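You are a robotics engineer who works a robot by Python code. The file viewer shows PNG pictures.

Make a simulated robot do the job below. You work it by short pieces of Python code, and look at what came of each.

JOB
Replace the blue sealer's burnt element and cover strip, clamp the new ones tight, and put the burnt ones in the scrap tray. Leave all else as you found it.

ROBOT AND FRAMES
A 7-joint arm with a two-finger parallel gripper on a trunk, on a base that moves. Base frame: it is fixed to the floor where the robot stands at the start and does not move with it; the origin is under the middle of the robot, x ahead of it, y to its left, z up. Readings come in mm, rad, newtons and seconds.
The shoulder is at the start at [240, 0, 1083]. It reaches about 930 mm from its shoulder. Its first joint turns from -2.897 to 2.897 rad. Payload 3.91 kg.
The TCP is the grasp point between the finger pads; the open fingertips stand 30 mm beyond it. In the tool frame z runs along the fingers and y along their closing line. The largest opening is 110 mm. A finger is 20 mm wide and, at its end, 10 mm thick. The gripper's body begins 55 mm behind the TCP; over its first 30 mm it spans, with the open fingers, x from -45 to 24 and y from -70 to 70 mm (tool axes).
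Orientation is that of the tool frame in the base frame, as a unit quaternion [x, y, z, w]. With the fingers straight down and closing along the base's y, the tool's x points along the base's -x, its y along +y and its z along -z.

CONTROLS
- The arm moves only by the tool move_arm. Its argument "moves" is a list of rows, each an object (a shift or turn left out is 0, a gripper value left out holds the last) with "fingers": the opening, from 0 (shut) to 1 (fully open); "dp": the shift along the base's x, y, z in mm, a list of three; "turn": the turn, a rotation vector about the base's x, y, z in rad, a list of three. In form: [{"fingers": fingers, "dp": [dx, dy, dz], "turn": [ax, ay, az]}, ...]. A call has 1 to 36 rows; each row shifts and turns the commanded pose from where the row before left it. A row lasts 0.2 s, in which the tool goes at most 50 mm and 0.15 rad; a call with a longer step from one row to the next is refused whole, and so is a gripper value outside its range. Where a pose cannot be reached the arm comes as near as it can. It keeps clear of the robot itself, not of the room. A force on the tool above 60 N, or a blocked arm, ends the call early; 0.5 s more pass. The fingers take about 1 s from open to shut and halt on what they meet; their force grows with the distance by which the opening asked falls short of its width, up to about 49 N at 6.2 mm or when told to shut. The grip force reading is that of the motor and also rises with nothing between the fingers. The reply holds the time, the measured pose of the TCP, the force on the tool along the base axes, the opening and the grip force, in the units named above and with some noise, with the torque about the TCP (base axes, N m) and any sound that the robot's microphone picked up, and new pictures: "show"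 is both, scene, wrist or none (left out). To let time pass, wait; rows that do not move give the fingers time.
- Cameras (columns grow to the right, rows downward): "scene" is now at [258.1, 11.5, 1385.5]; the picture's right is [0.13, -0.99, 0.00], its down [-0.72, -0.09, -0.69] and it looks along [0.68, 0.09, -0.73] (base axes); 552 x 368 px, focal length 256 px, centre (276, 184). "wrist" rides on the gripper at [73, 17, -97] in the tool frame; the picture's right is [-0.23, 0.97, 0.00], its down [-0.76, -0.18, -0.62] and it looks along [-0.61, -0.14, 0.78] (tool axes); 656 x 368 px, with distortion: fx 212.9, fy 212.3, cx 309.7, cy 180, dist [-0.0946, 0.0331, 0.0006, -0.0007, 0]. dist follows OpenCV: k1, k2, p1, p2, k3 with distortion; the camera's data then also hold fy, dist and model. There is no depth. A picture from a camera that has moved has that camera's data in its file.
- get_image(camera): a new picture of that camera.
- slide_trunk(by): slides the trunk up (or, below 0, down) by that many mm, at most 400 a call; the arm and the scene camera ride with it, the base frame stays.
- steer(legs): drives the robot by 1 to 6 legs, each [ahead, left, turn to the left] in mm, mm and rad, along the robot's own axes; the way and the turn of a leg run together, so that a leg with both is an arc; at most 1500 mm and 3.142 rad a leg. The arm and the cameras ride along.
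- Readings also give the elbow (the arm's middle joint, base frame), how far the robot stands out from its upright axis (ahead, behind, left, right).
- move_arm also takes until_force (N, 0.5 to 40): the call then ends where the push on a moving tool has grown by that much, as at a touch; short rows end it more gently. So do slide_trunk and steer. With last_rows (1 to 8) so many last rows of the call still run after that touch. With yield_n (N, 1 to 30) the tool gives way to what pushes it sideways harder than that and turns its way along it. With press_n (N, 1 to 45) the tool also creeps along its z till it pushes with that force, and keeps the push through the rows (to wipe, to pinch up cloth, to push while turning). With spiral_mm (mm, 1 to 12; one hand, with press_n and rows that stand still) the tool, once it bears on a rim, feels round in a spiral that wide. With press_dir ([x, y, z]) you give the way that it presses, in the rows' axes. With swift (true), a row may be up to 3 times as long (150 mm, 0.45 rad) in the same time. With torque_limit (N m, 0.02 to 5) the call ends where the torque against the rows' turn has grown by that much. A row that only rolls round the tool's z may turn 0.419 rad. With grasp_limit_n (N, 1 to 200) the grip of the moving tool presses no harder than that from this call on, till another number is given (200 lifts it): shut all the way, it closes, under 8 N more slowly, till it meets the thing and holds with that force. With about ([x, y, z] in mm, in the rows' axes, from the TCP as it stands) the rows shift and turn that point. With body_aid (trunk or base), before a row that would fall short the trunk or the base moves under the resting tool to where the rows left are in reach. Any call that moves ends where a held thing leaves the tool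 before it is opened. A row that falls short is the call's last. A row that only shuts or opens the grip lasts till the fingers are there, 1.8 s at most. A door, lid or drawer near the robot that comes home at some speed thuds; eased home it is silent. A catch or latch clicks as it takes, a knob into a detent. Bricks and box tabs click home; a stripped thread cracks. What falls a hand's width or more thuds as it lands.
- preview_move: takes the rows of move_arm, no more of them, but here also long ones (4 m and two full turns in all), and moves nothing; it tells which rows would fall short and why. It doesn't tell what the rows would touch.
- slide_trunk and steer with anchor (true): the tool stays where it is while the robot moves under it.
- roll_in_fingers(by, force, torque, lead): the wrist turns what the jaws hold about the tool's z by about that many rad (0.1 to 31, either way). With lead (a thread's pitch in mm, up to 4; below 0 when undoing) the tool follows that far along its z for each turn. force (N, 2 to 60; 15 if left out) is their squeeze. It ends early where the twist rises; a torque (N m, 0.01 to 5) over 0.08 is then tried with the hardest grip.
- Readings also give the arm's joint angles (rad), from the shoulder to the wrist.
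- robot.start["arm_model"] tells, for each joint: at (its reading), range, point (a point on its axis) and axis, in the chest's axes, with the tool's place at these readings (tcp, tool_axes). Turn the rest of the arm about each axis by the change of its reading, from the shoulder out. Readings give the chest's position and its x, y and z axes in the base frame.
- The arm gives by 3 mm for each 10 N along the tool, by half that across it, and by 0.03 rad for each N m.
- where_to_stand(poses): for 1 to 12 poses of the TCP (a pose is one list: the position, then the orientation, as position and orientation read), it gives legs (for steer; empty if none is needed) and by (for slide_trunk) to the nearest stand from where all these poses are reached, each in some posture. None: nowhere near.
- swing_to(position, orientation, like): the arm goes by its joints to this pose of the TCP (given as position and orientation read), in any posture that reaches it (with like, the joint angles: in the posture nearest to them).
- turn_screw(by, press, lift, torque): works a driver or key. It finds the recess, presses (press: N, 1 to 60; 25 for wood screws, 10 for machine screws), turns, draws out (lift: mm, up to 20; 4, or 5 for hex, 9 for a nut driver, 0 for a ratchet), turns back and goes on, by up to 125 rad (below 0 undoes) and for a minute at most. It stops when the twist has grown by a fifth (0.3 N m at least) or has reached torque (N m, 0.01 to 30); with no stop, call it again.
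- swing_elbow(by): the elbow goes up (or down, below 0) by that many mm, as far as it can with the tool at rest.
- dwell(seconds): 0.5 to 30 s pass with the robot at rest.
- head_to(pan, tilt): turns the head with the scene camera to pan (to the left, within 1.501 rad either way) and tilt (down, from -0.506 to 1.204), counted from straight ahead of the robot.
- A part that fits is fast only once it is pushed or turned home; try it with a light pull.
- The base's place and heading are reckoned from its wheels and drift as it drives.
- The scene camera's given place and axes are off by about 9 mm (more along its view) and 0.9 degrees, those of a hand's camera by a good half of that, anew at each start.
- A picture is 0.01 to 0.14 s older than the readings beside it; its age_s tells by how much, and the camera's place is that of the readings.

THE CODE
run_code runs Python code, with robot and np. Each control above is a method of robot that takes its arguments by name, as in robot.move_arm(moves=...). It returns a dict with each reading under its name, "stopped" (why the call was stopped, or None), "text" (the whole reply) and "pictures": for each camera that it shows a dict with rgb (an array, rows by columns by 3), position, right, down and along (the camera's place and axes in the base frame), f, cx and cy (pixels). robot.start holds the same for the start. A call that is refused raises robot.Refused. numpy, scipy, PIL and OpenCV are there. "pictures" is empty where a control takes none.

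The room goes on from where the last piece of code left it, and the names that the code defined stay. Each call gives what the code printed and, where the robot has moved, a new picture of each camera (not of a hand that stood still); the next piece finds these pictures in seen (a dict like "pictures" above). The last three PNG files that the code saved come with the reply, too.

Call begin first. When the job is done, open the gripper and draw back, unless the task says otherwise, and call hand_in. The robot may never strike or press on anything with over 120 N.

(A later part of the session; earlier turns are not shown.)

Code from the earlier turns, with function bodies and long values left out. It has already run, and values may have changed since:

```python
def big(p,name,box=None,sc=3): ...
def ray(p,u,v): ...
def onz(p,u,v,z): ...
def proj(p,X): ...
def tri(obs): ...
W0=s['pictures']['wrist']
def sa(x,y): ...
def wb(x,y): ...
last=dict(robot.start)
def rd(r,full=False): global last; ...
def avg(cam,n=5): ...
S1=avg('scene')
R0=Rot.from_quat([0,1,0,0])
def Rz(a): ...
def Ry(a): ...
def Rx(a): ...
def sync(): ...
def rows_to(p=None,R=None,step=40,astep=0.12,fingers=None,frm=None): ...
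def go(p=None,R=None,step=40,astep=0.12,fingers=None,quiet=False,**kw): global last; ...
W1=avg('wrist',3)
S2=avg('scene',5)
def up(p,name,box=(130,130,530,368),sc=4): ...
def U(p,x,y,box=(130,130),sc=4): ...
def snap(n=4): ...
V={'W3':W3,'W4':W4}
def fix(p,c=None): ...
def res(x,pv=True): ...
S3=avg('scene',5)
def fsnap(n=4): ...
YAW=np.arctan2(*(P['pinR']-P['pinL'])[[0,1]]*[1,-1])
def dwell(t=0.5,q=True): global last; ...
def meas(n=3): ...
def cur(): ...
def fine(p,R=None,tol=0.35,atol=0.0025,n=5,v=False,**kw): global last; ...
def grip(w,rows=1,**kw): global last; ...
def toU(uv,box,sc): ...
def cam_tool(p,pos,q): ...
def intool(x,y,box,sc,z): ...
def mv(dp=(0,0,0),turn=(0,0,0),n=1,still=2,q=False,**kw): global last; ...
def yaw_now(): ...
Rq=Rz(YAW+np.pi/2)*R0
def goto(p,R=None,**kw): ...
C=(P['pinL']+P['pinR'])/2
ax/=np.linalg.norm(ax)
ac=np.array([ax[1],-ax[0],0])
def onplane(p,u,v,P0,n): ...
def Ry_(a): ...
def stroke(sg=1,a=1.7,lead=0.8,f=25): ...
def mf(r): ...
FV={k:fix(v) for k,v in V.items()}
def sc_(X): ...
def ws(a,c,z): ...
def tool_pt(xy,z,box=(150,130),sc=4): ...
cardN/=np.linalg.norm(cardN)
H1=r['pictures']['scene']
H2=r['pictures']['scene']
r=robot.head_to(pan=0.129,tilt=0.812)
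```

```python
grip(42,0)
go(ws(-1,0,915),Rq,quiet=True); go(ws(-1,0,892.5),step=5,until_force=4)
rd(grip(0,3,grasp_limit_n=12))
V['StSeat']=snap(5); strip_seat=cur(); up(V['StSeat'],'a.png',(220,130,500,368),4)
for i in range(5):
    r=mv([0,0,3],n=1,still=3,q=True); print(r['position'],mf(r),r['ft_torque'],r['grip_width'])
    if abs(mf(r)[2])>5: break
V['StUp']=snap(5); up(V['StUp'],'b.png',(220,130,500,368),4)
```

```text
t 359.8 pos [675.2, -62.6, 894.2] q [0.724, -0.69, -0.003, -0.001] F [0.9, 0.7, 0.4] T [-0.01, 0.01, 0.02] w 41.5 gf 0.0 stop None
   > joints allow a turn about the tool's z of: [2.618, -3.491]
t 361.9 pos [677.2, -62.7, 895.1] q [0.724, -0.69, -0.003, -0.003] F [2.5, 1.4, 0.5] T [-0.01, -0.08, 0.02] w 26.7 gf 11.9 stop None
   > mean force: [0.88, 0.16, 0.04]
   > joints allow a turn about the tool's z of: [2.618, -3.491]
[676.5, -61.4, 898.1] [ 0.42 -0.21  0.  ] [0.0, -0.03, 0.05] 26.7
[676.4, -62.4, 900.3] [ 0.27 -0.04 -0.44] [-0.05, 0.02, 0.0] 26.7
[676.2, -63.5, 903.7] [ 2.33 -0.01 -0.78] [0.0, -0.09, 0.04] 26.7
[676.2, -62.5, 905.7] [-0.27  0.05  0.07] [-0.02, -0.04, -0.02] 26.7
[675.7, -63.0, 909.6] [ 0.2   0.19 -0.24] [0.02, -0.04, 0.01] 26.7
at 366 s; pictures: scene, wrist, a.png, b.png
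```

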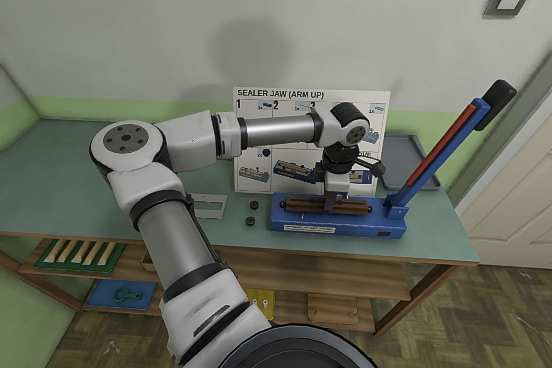

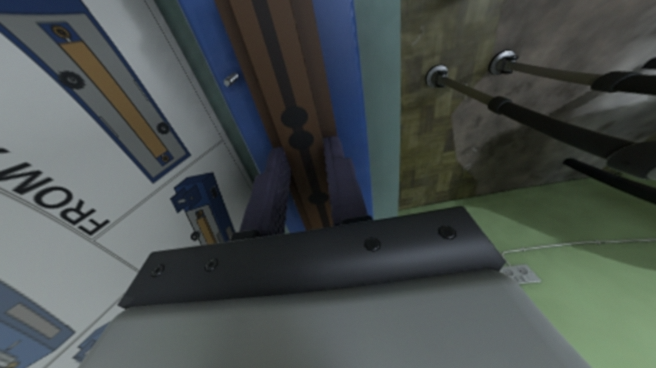

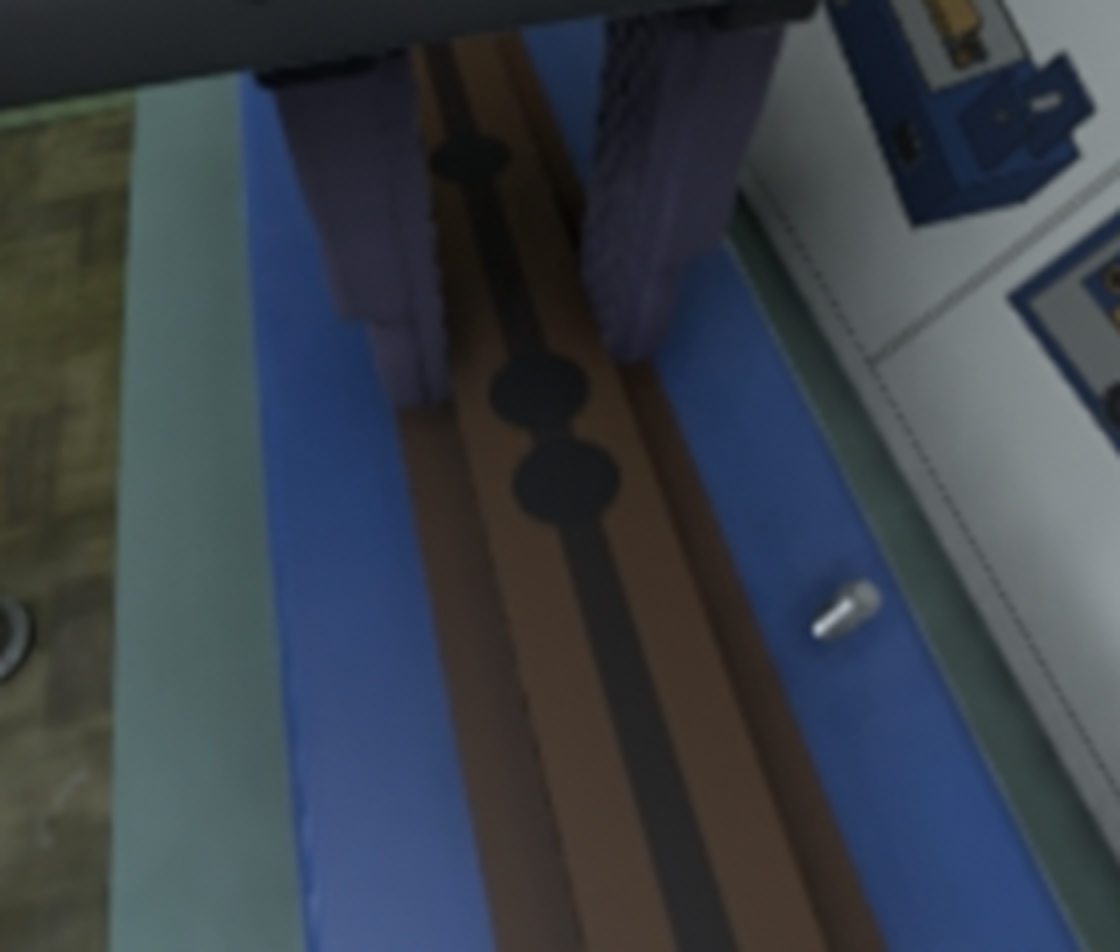

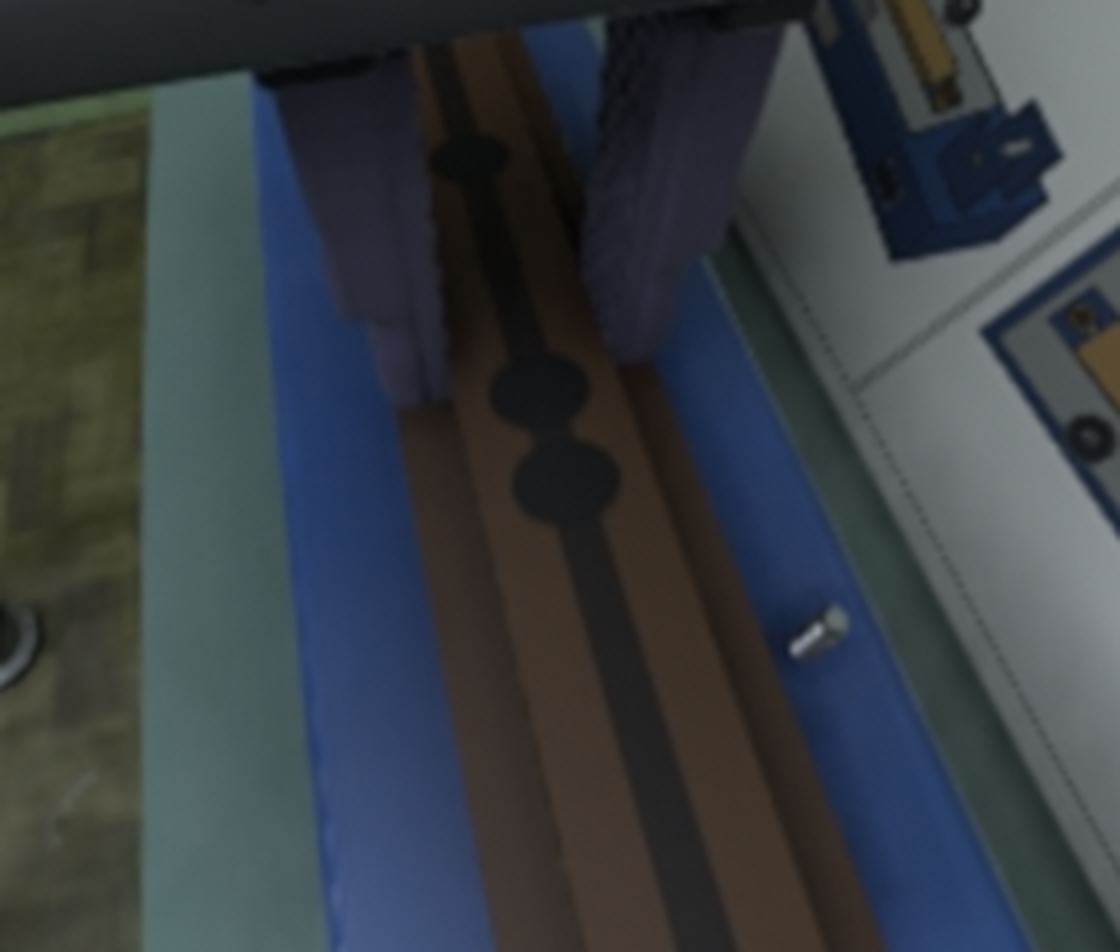

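```python
mv([0,0,40],n=2,q=True); sync()
go([560,-60,1000],Rq,quiet=True); S4=avg('scene',4); print(last['joint angles'],last['elbow'])
big(S4,'a.png',(260,170,420,250),8)
r=rd(robot.steer(legs=[[0,-830,0]]),True)
```

```text
[-1.063, 1.881, 1.293, 2.335, 1.159, 1.543, 0.204] [435.6, 277.7, 1199.3]
time: 375.3
position: [562.3, -896.2, 997.9]
orientation: [0.728, -0.685, 0.002, 0.002]
contact_force: [0.2, 0.3, -0.1]
ft_torque: [0.03, 0.0, -0.04]
grip_width: 26.7
grasp_force: 11.9
joint angles: [-1.061, 1.881, 1.295, 2.332, 1.159, 1.543, 0.206]
elbow: [436.3, -555.2, 1196.4]
trunk travel left (down, up): [-594.0, 88.0]
robot x, y, heading: [3.7, -836.4, 0.002]
stands out: [617.0, 340.0, 347.0, 340.0]
chest position: [142.1, -837.4, 1080.2]
chest axes: [[1.0, 0.0044, 0.0], [-0.0044, 1.0, 0.0005], [0.0, -0.0005, 1.0]]
head pan, tilt: [0.127, 0.812]
at 375 s; pictures: scene, wrist, a.png
```

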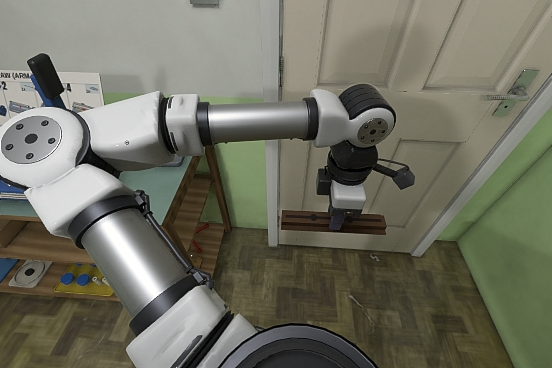

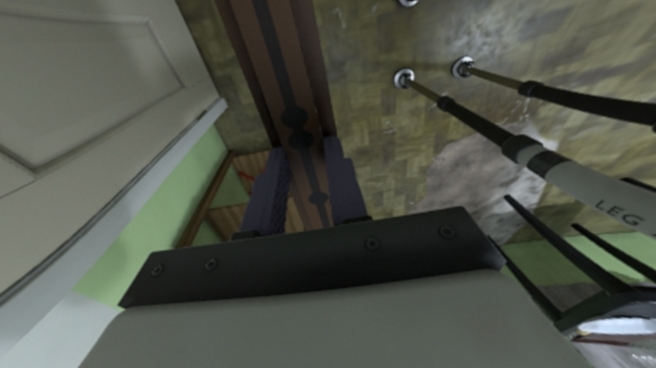

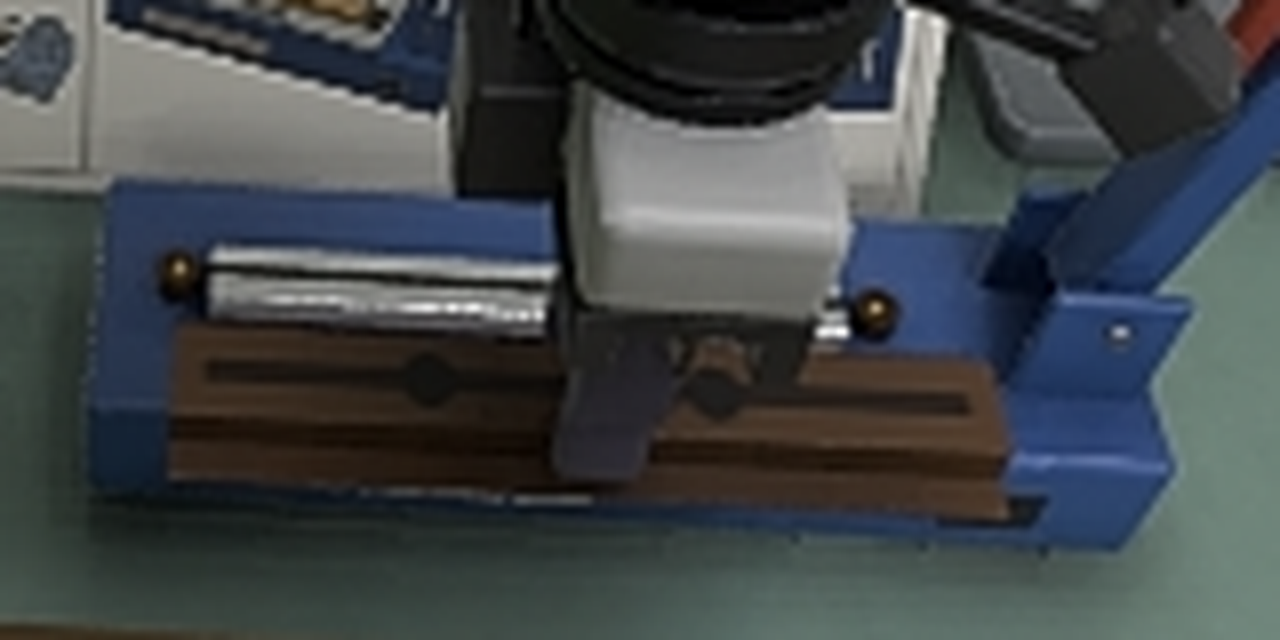

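```python
r=rd(robot.steer(legs=[[260,0,0]])); print(last['elbow'],last['robot x, y, heading'])
sync()
go([900,-800,1000],Ry_(2.4),quiet=True); print(last['joint angles'],last['elbow'])
go([930,-650,980],Ry_(np.pi+0.08),quiet=True); print(last['joint angles'],last['elbow'])
r=robot.head_to(pan=0.7,tilt=0.7); H3=r['pictures']['scene']; big(H3,'a.png',None,2.5)
```

```text
t 377.5 pos [823.1, -893.3, 999.0] q [0.728, -0.685, 0.002, 0.003] F [0.3, 0.2, 0.3] T [0.01, 0.0, 0.02] w 26.7 gf 11.9 stop None
[695.5, -557.4, 1196.3] [265.5, -836.9, 0.007]
[-1.189, 1.881, 1.389, 2.103, 1.213, 1.569, -0.194] [660.5, -530.7, 1200.4]
[-1.384, 1.881, 1.515, 1.899, 1.262, 1.524, -0.592] [601.5, -507.0, 1189.3]
at 383 s; pictures: scene, wrist, a.png
```

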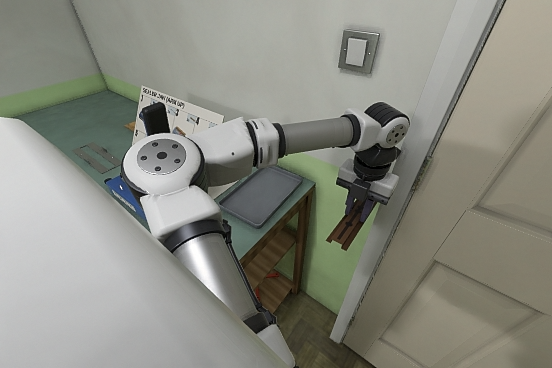

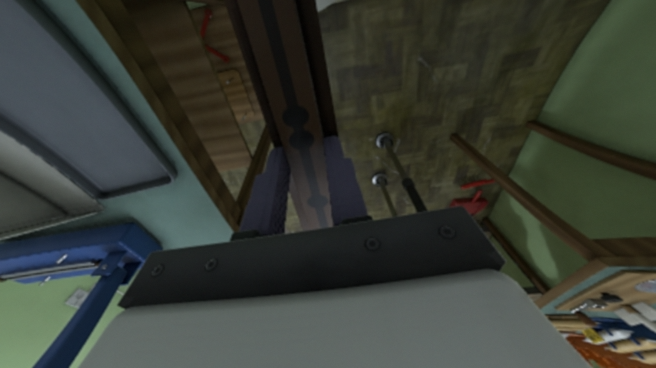

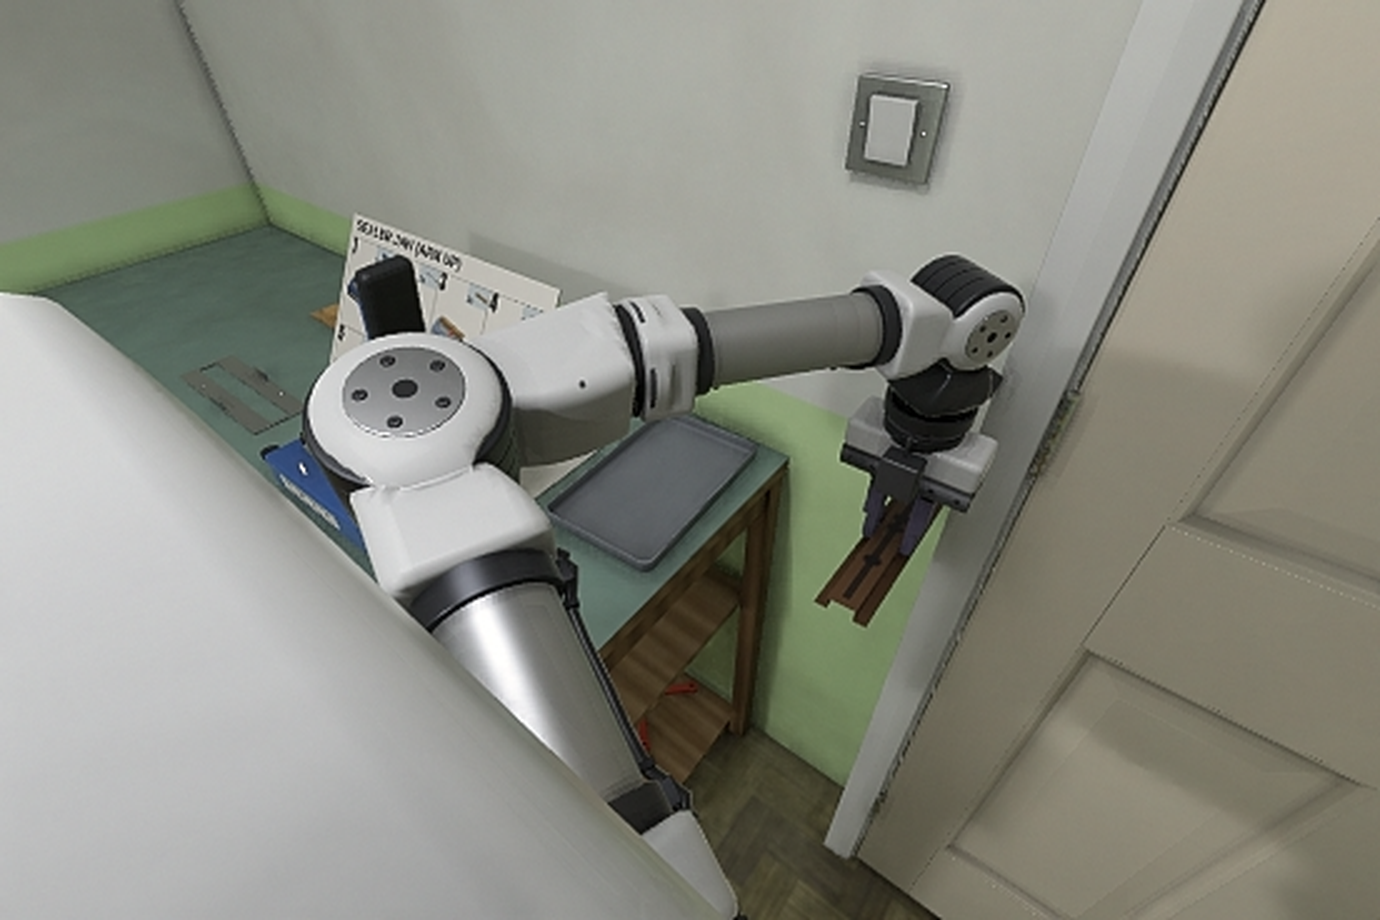

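```python
W=fix(seen['wrist'])
tc={}
for n,(x,y) in dict(nl=(546,507),nr=(648,567),fr=(760,444),fl=(682,413)).items(): tc[n]=onz(H3,x/2.5,y/2.5,818); print(n,tc[n])
print('wrist nr',onz(W,178,176,818),'nl',onz(W,100,200,818))
print('tri nr',tri([(H3,648/2.5,567/2.5),(W,178,176)]))
print('handle',onz(H3,385/2.5,265/2.5,1205))
go([950,-480,930],quiet=True); print(last['joint angles'],last['elbow'])
go([955,-400,910],quiet=True); print(last['joint angles'],last['elbow'])
```

```text
nl [ 832.86 -252.53  818.  ]
nr [ 845.19 -420.34  818.  ]
fr [1116.03 -385.61  818.  ]
fl [1100.47 -250.74  818.  ]
wrist nr [ 842.88 -428.74  818.  ] nl [ 815.72 -253.63  818.  ]
tri nr (array([ 842.78, -424.91,  818.88]), [3.5, 3.5])
handle [ 697.19 -326.04 1205.  ]
[-1.419, 1.766, 1.637, 1.503, 1.37, 1.52, -0.147] [592.9, -493.4, 1147.0]
[-1.374, 1.714, 1.677, 1.234, 1.4, 1.52, 0.077] [606.6, -494.1, 1127.1]
at 385 s; pictures: scene, wrist
```

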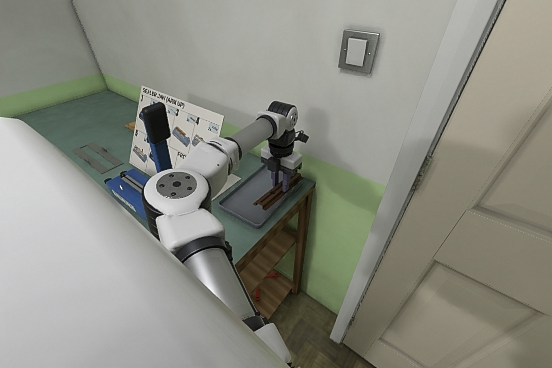

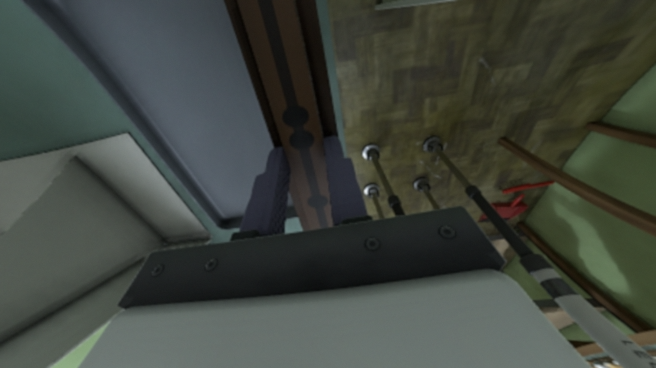

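```python
go([962,-358,880],Ry_(np.pi+0.1),quiet=True); print(last['joint angles'],last['elbow'])
up(fsnap(),'a.png',(150,130,550,368),3)
go([962,-358,862],step=6,until_force=3,quiet=True)
go([962,-358,832],step=2.5,until_force=3)
S5=avg('scene',3); big(S5,'b.png',(200,120,330,240),8)
```

```text
[-1.304, 1.658, 1.71, 1.023, 1.424, 1.501, 0.202] [631.0, -495.2, 1105.5]
t 389.8 pos [962.7, -359.0, 843.6] q [0.999, 0.048, -0.001, 0.001] F [0.5, -0.2, 0.6] T [0.02, -0.03, -0.02] w 26.7 gf 12.0 stop stopped in row 10: the force on the tool changed by as much as was asked; the commanded pose now lies on the row's line, as far along as the tool got
   > joints allow a turn about the tool's z of: [2.793, -3.142]
   > stopped in row 10: the force on the tool changed by as much as was asked; the commanded pose now lies on the row's line, as far along as the tool got
at 390 s; pictures: scene, wrist, a.png, b.png
```

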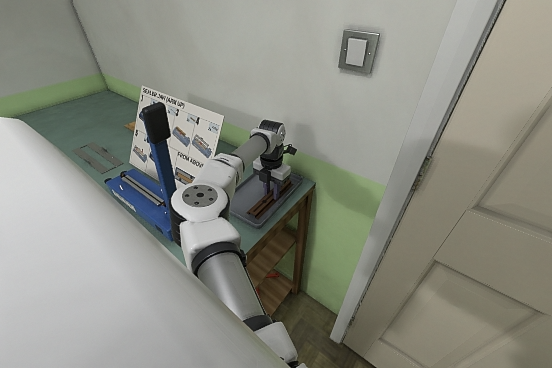

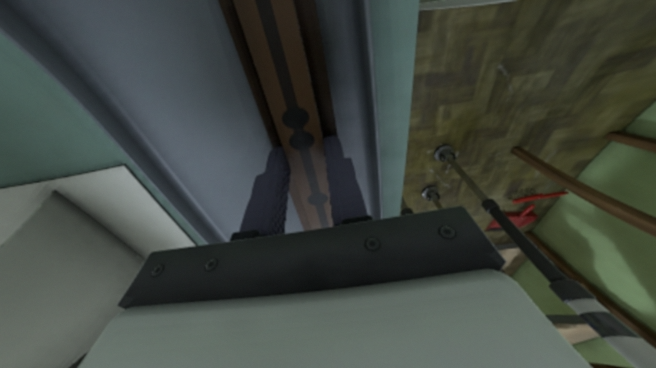

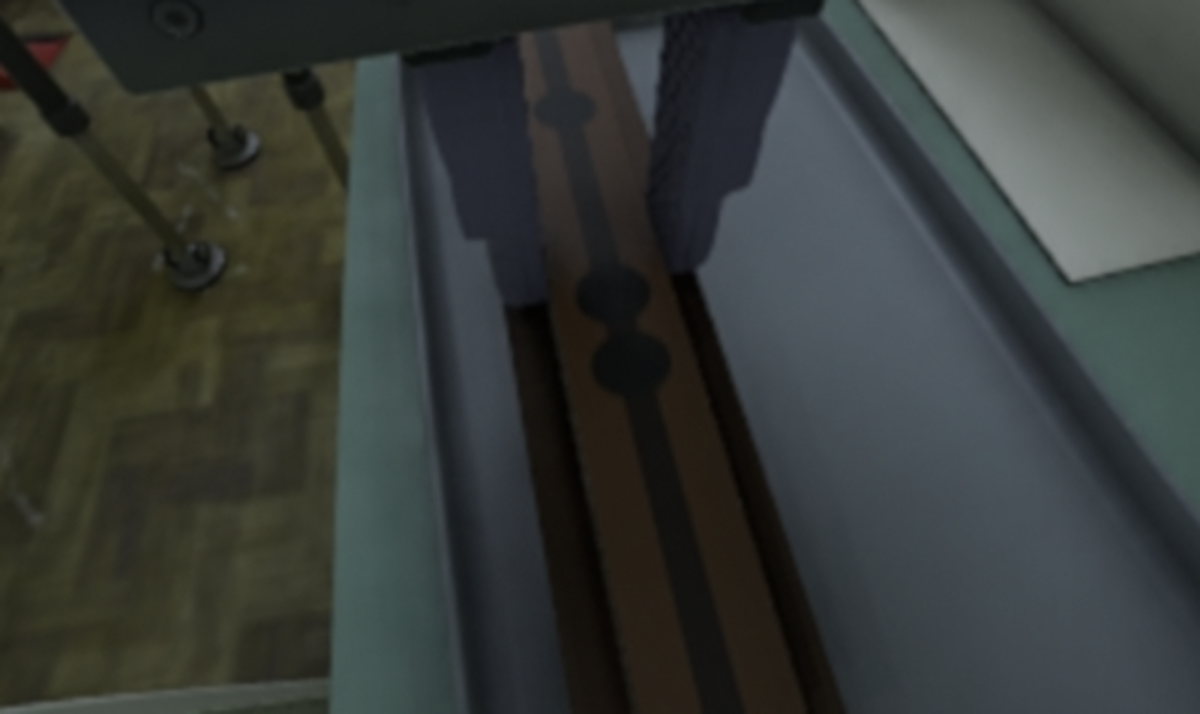

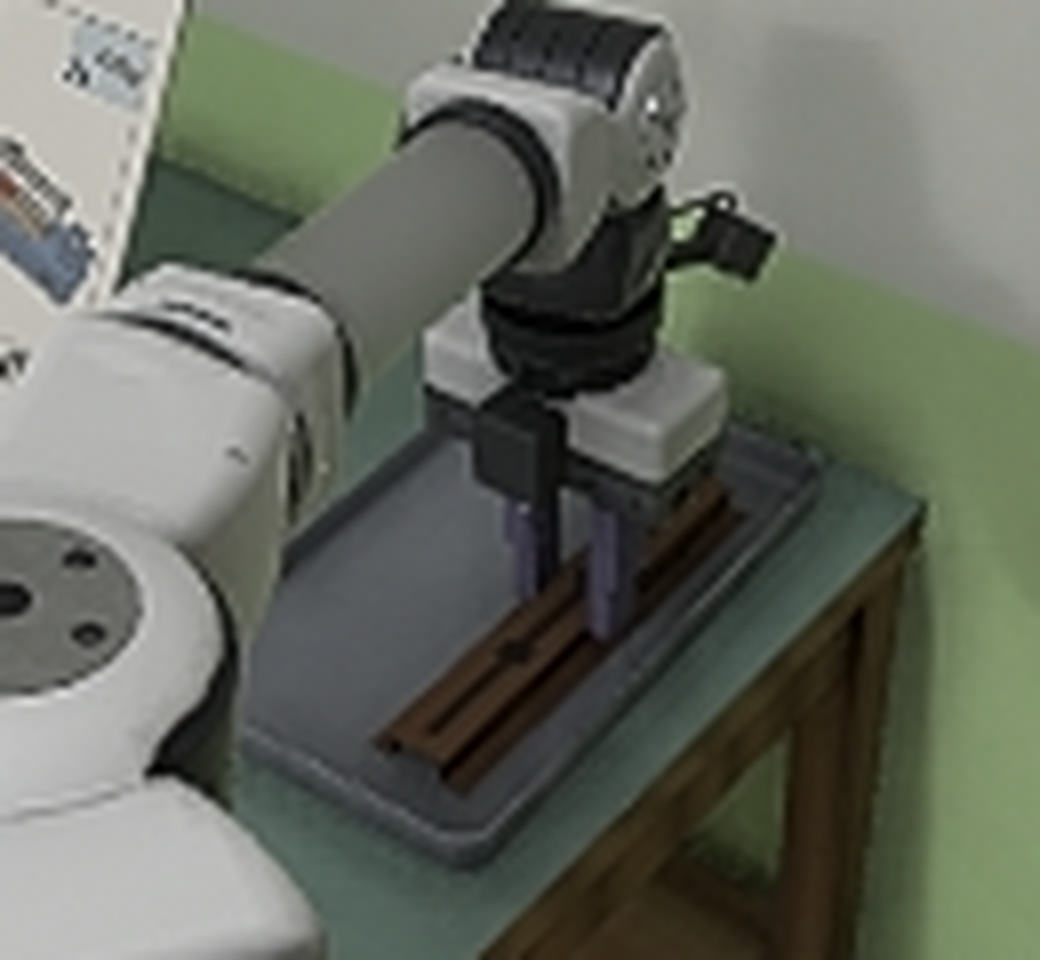

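```python
grip(38,2); mv([0,0,60],n=4,q=True); sync()
go([950,-480,940],quiet=True); S6=avg('scene',3); big(S6,'a.png',(200,140,330,250),7)
go([930,-650,980],quiet=True); go([900,-800,1000],Ry_(2.4),quiet=True); go([823,-893,1000],Rq,quiet=True); print(last['elbow'],last['joint angles'])
robot.head_to(pan=0.129,tilt=0.812)
r=rd(robot.steer(legs=[[-262,0,0]])); print(last['robot x, y, heading'],last['elbow'])
r=rd(robot.steer(legs=[[0,836,0]])); print(last['robot x, y, heading'],last['elbow'])
```

```text
[703.6, -551.2, 1184.1] [-1.054, 1.834, 1.274, 2.34, 1.18, 1.59, 0.192]
t 402.3 pos [560.5, -893.5, 1000.3] q [0.727, -0.687, 0.002, 0.0] F [-0.2, -0.1, 0.1] T [-0.02, -0.01, -0.03] w 37.5 gf 0.1 stop None
[6.2, -836.1, 0.009] [439.9, -549.8, 1184.0]
t 409.0 pos [553.6, -54.6, 999.4] q [0.727, -0.686, 0.002, 0.0] F [-0.6, 0.1, 0.7] T [-0.03, -0.01, 0.04] w 37.5 gf 0.1 stop None
[-6.7, -0.2, 0.006] [433.8, 285.3, 1181.4]
at 409 s; pictures: scene, wrist, a.png
```

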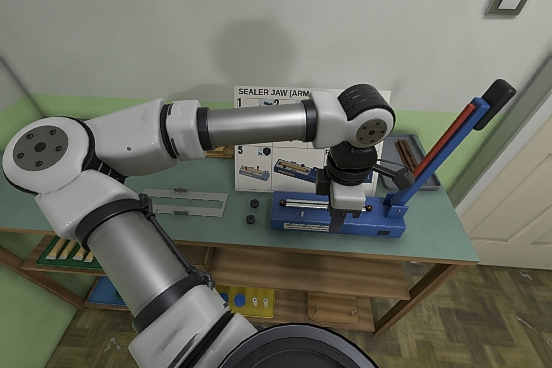

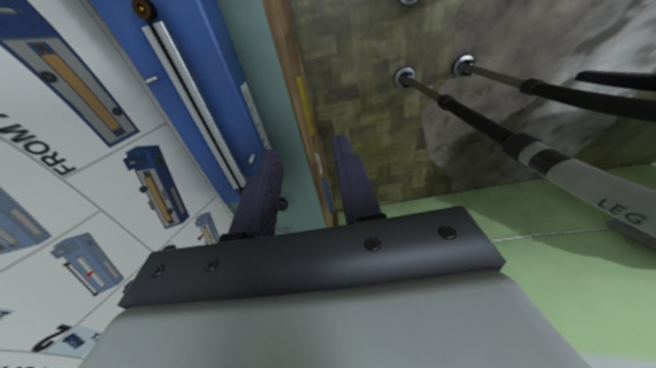

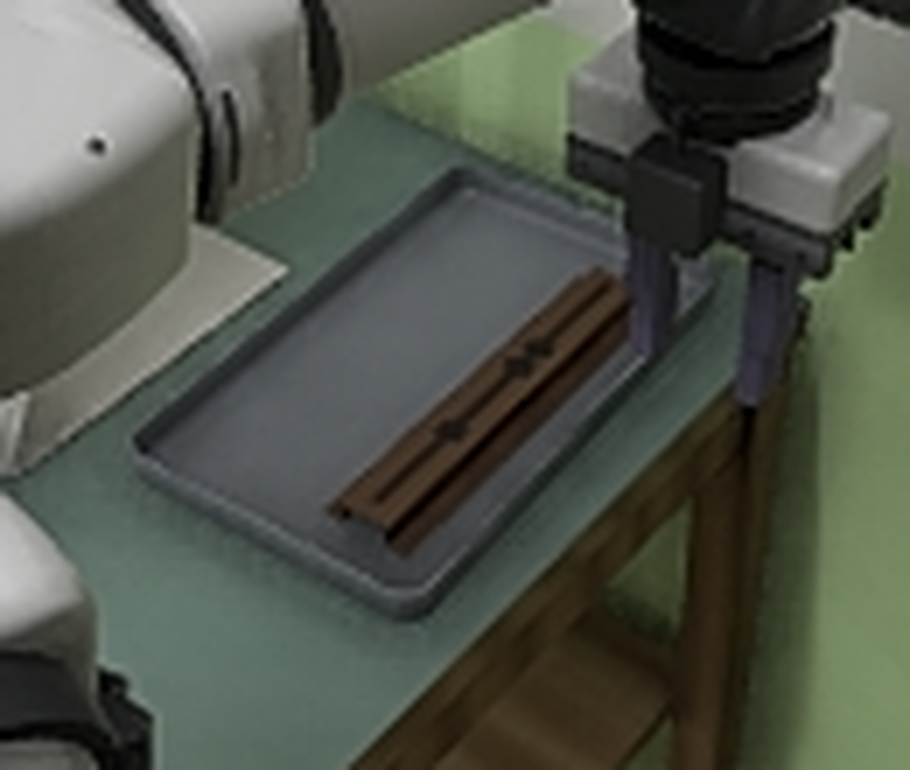

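```python
sync()
go([665,-60,950],Ry_(0.25),quiet=True,fingers=1); V['M1']=snap(); up(V['M1'],'a.png',(130,130,560,330),3.7)
go([650,45,905],Ry_(0.25),quiet=True); V['M2']=snap(); up(V['M2'],'b.png',(280,130,450,250),9)
go(ws(90,0,910),Rq,quiet=True); V['M3']=snap(); up(V['M3'],'c.png',(230,130,480,368),5)
```

```text
at 416 s; pictures: scene, wrist, a.png, b.png, c.png
```

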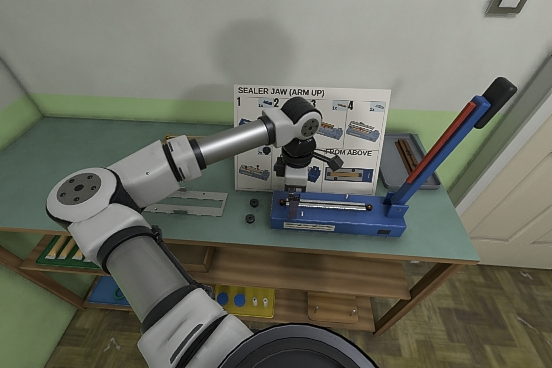

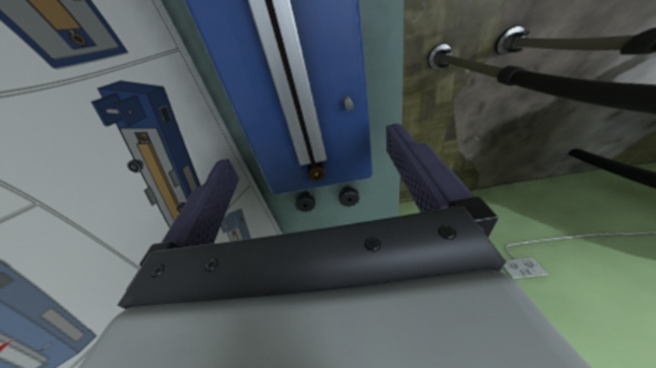

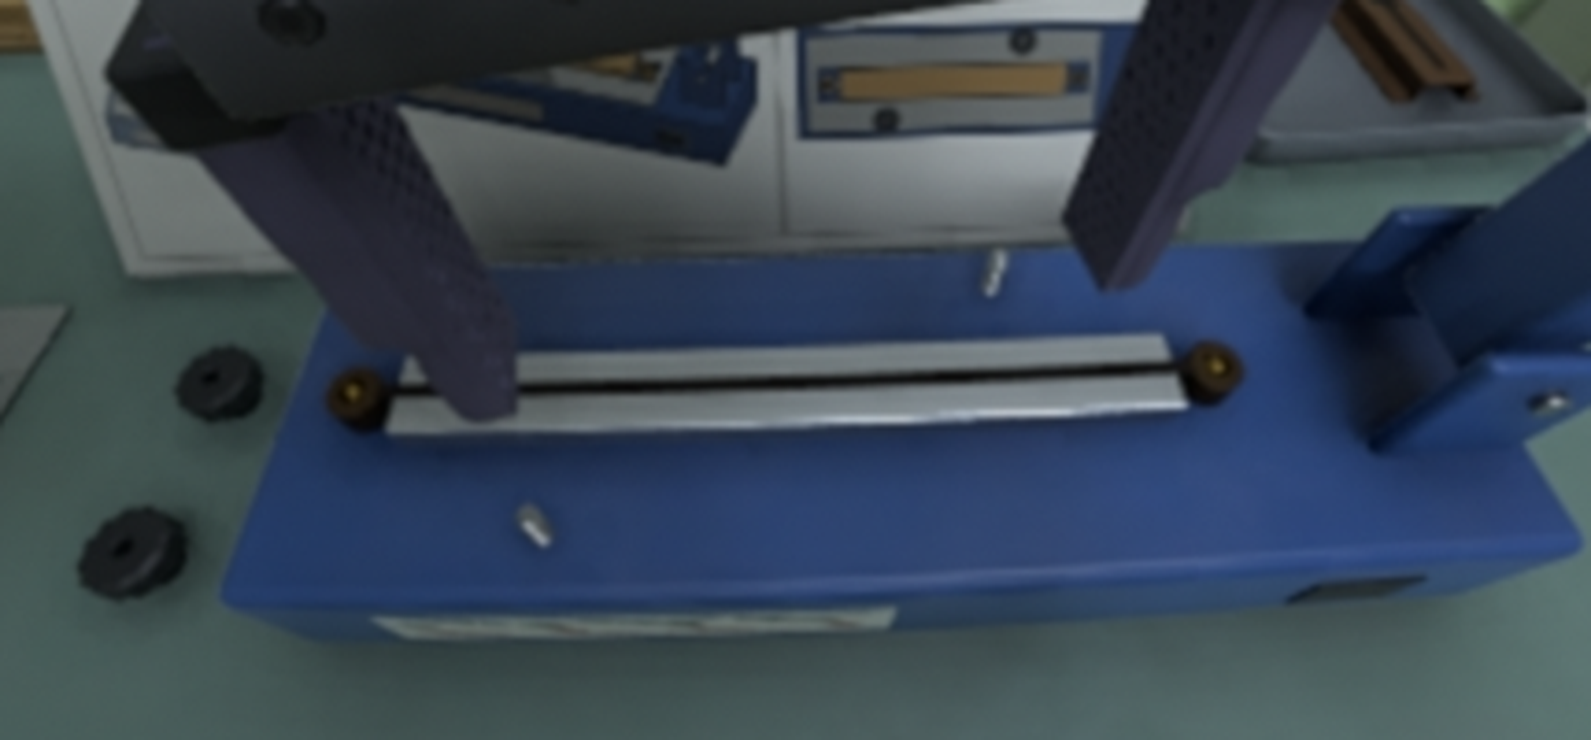

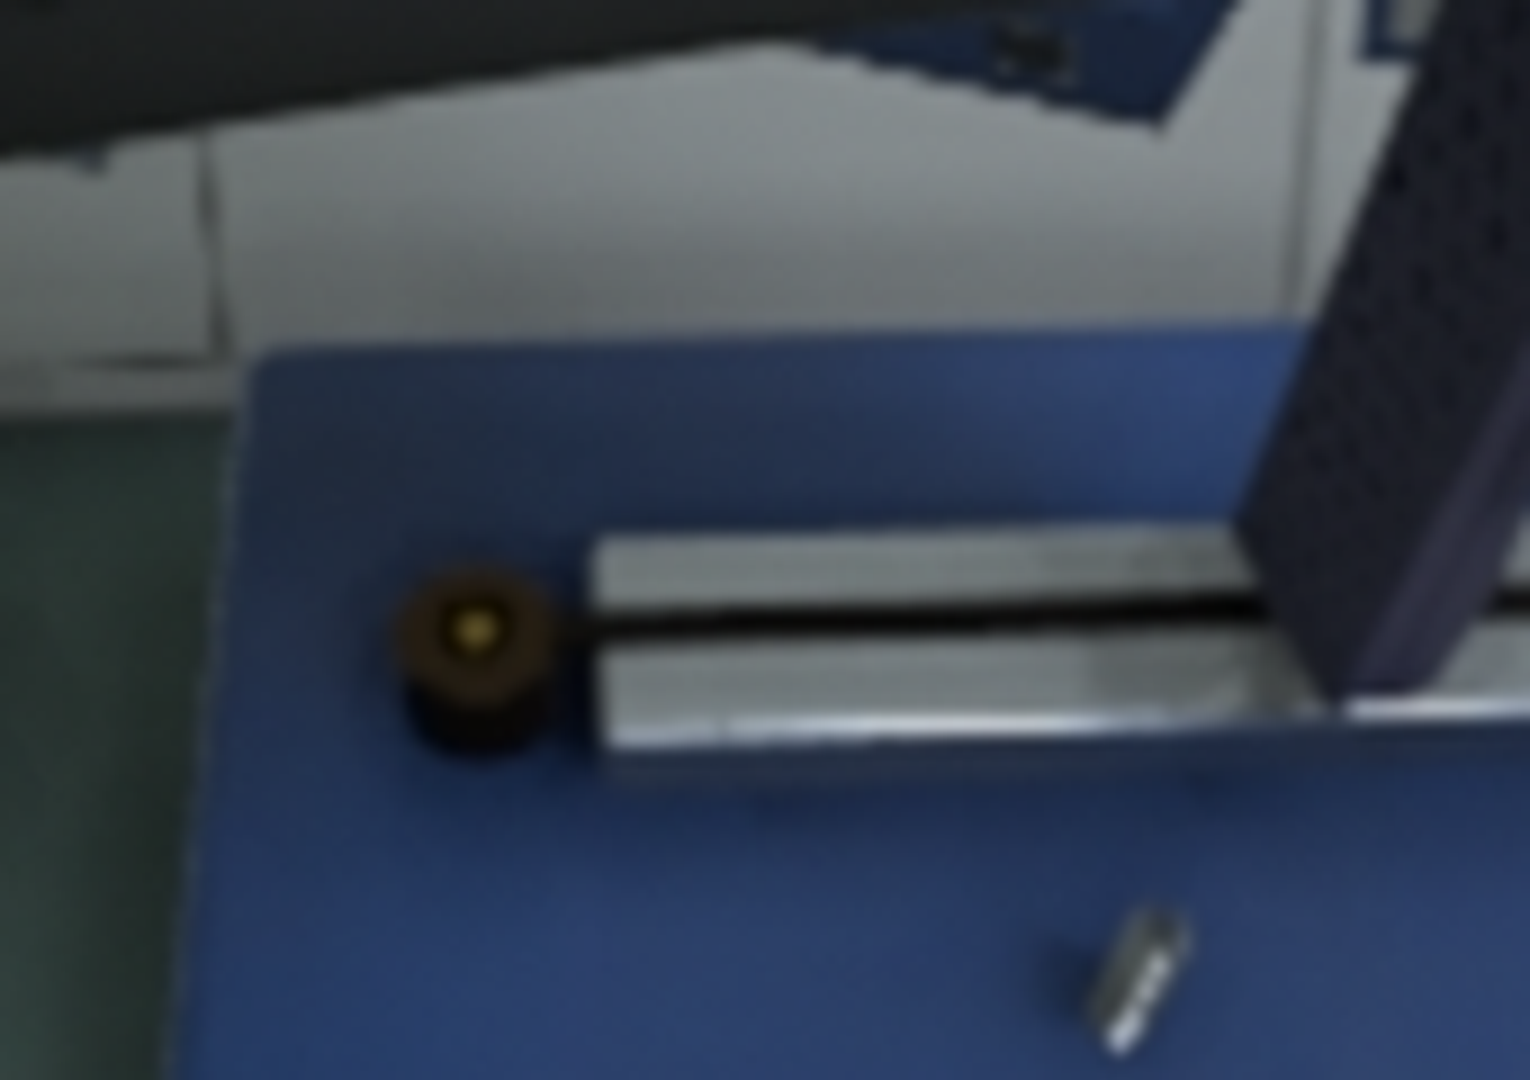

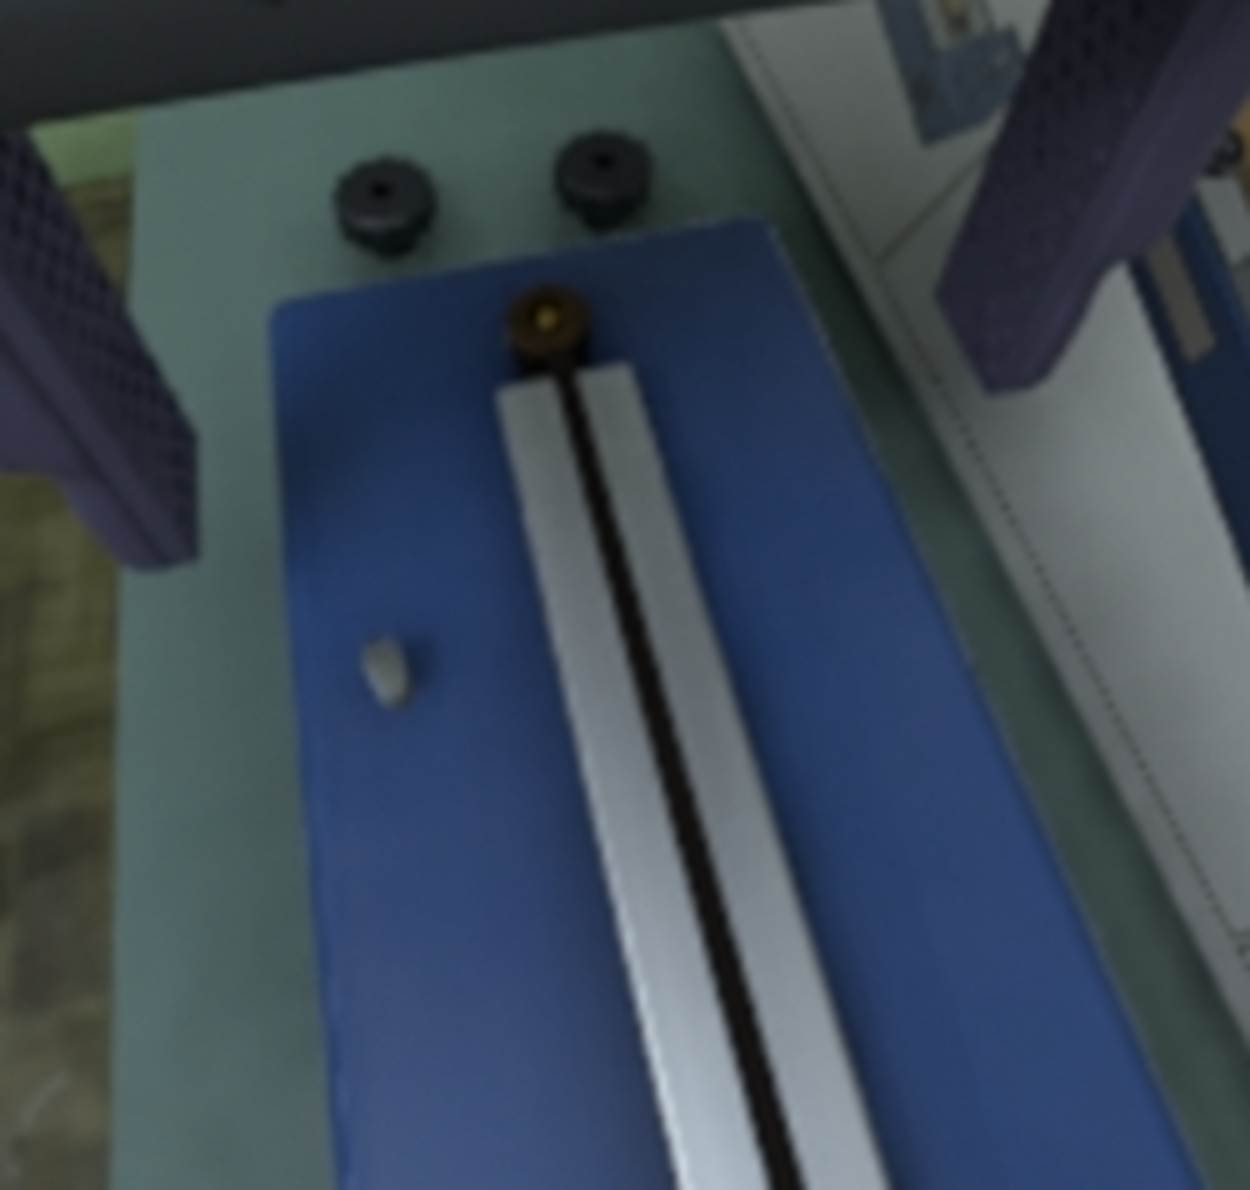

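```python
M1,M2,M3=[fix(V[k]) for k in('M1','M2','M3')]
oL=[U(M1,352,392,(130,130),3.7),U(M2,476,629,(280,130),9),U(M3,547,317,(230,130),5)]
print(tri(oL)); pl=[onz(*o,868.3) for o in oL]; print(pl)
pr=onz(*U(M1,1215,364,(130,130),3.7),868.3); print(pr, np.linalg.norm(pr-pl[0]), np.arctan2(pr[0]-pl[0][0],pl[0][1]-pr[1]))
def setframe(pL,yaw):
    global C,ax,ac,YAW,Rq
    YAW=yaw; ax=np.array([-np.sin(yaw),np.cos(yaw),0]); ac=np.array([ax[1],-ax[0],0]); C=np.array(pL)-111*ax; Rq=Rz(YAW+np.pi/2)*R0
setframe(np.mean(pl,0),np.arctan2(pr[0]-pl[0][0],pl[0][1]-pr[1]))
print('bar',[sc_(onz(*U(M2,x,y,(280,130),9),867.5)) for x,y in((595,540),(607,750))],[sc_(onz(*U(M3,x,y,(230,130),5),867.5)) for x,y in((497,390),(630,363))])
print('ferrule dia',sc_(onz(*U(M2,393,632,(280,130),9),868)),sc_(onz(*U(M2,556,632,(280,130),9),868)))
grip(30,0)
go(ws(111,0,910),Rq,quiet=True); go(ws(111,0,891),step=4,until_force=3)
Wq=fsnap(); up(Wq,'a.png',(290,160,410,290),10)
```

```text
(array([669.68,  57.5 , 866.46]), [1.1, 0.6, 1.1])
[array([669.24,  55.16, 868.3 ]), array([667.68,  57.35, 868.3 ]), array([669.46,  57.48, 868.3 ])]
[ 681.29 -165.85  868.3 ] 221.33885525951348 0.05445346091195561
bar [array([101.07,   8.99, 867.5 ]), array([100.88, -13.31, 867.5 ])] [array([100.08,  -9.93, 867.5 ]), array([100.13,  11.79, 867.5 ])]
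ferrule dia [118.97  -0.92 868.  ] [104.83  -1.44 868.  ]
t 423.7 pos [669.0, 55.6, 891.6] q [0.726, -0.688, -0.002, 0.001] F [-0.1, -0.5, -0.1] T [-0.02, -0.02, 0.0] w 29.9 gf 0.1 stop None
   > joints allow a turn about the tool's z of: [2.269, -3.665]
at 424 s; pictures: scene, wrist, a.png
```

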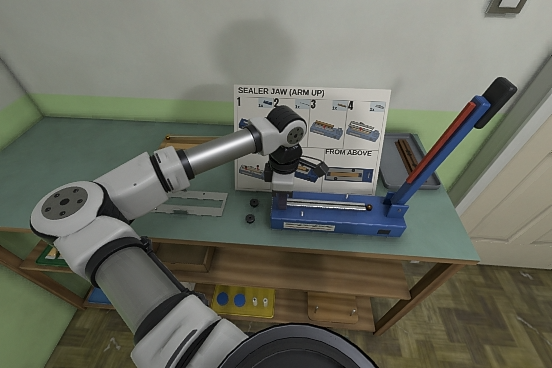

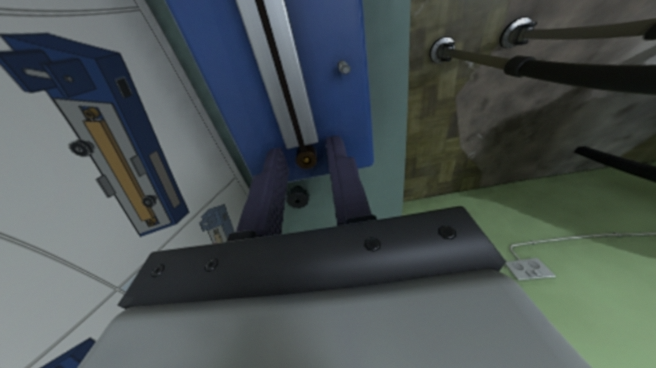

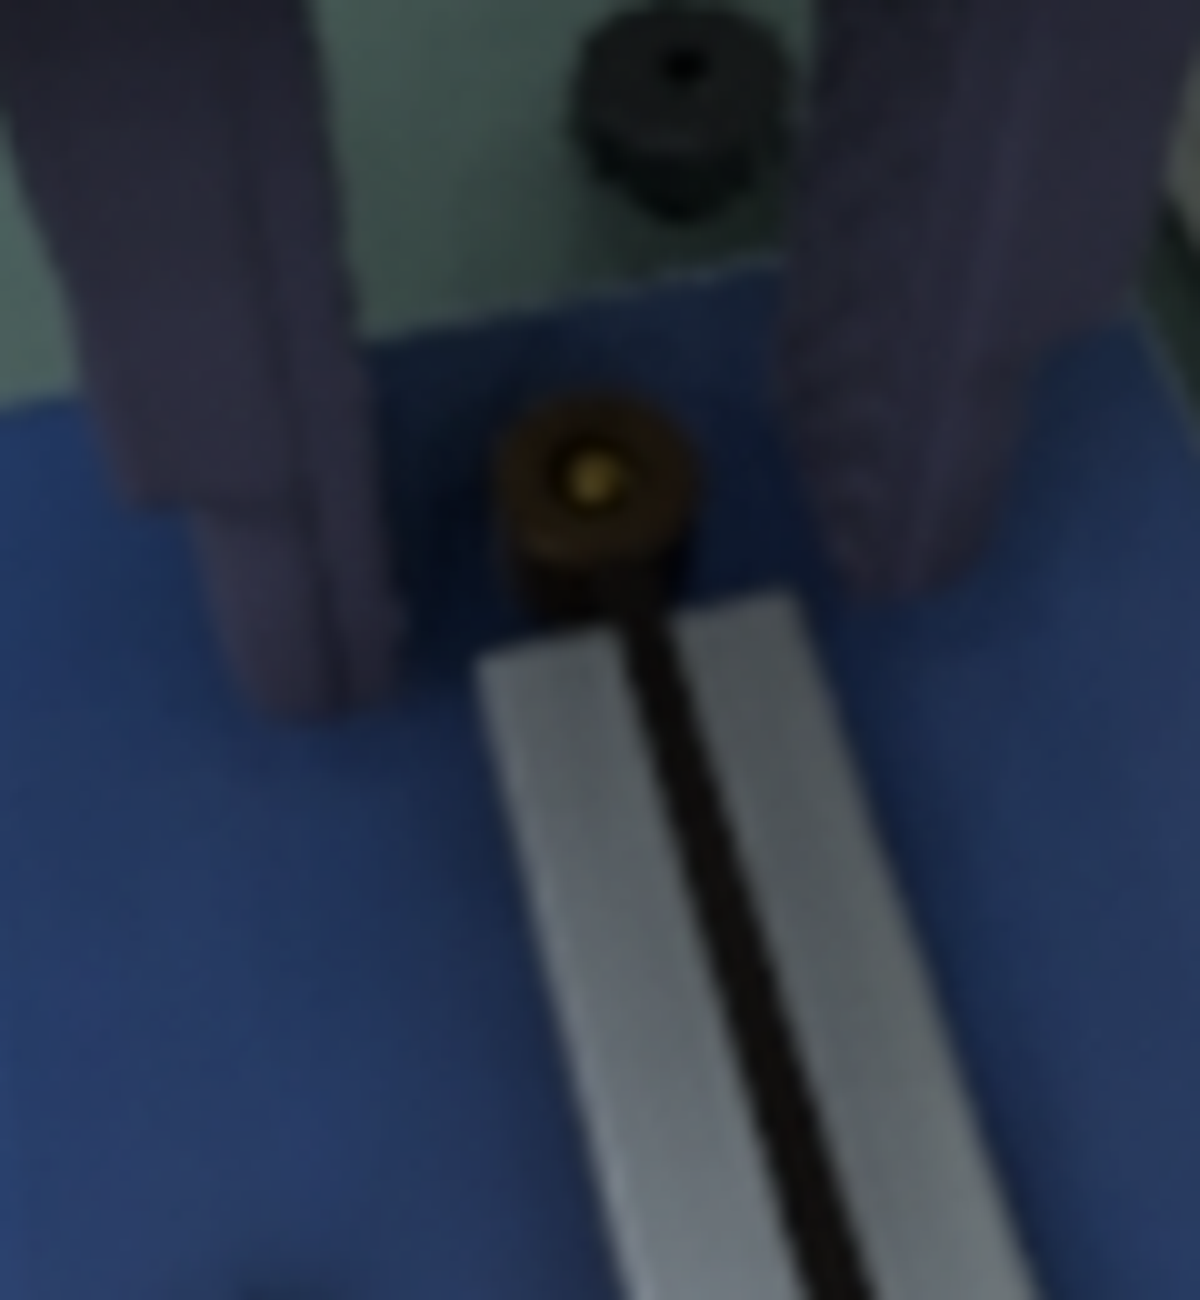

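```python
print(intool(593,476,(290,160),10,891.6-868))
mv(3*ax)
rd(grip(0,3,grasp_limit_n=35))
V['ElSeat']=snap(6); el_seat=cur(); up(V['ElSeat'],'a.png',(290,160,440,368),6)
Sa=avg('scene',3)
for i in range(6):
    r=mv([0,0,2.5],n=1,still=3,q=True); print(r['position'],mf(r),r['ft_torque'],r['grip_width'])
    if abs(mf(r)[2])>5: break
V['ElUp']=snap(6); up(V['ElUp'],'b.png',(290,160,440,368),6)
Sb=avg('scene',3); big(Sb,'c.png',(260,170,420,250),8)
```

```text
[ 0.56  0.74 23.6 ]
t 424.4 pos [668.7, 59.1, 892.1] q [0.726, -0.688, -0.002, 0.001] F [0.0, -0.5, 0.3] T [0.01, 0.03, 0.0] w 29.9 gf 0.1 stop None
   > mean force: [-0.04, 0.14, -0.08]
   > joints allow a turn about the tool's z of: [2.269, -3.665]
t 426.4 pos [668.8, 59.2, 892.1] q [0.726, -0.688, -0.002, 0.001] F [0.1, 1.1, 0.2] T [0.0, 0.02, 0.0] w 14.0 gf 28.7 stop None
   > mean force: [0.11, 0.08, -0.01]
   > joints allow a turn about the tool's z of: [2.269, -3.665]
[668.9, 59.1, 893.2] [ 0.16 -0.2  -0.14] [0.04, 0.0, 0.0] 14.0
[669.0, 59.4, 896.6] [ 0.35  0.04 -0.17] [0.03, -0.02, 0.01] 14.0
[669.1, 59.4, 899.2] [ 0.15 -0.17 -0.3 ] [0.05, 0.01, 0.01] 14.0
[668.1, 59.6, 901.8] [ 0.45  0.15 -0.38] [0.01, 0.0, -0.02] 14.0
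[669.0, 58.5, 903.5] [-0.03  0.05 -0.43] [0.04, 0.01, -0.03] 14.0
[668.5, 59.6, 906.6] [-0.32 -0.03 -0.31] [0.04, -0.01, 0.03] 14.0
at 432 s; pictures: scene, wrist, a.png, b.png, c.png
```

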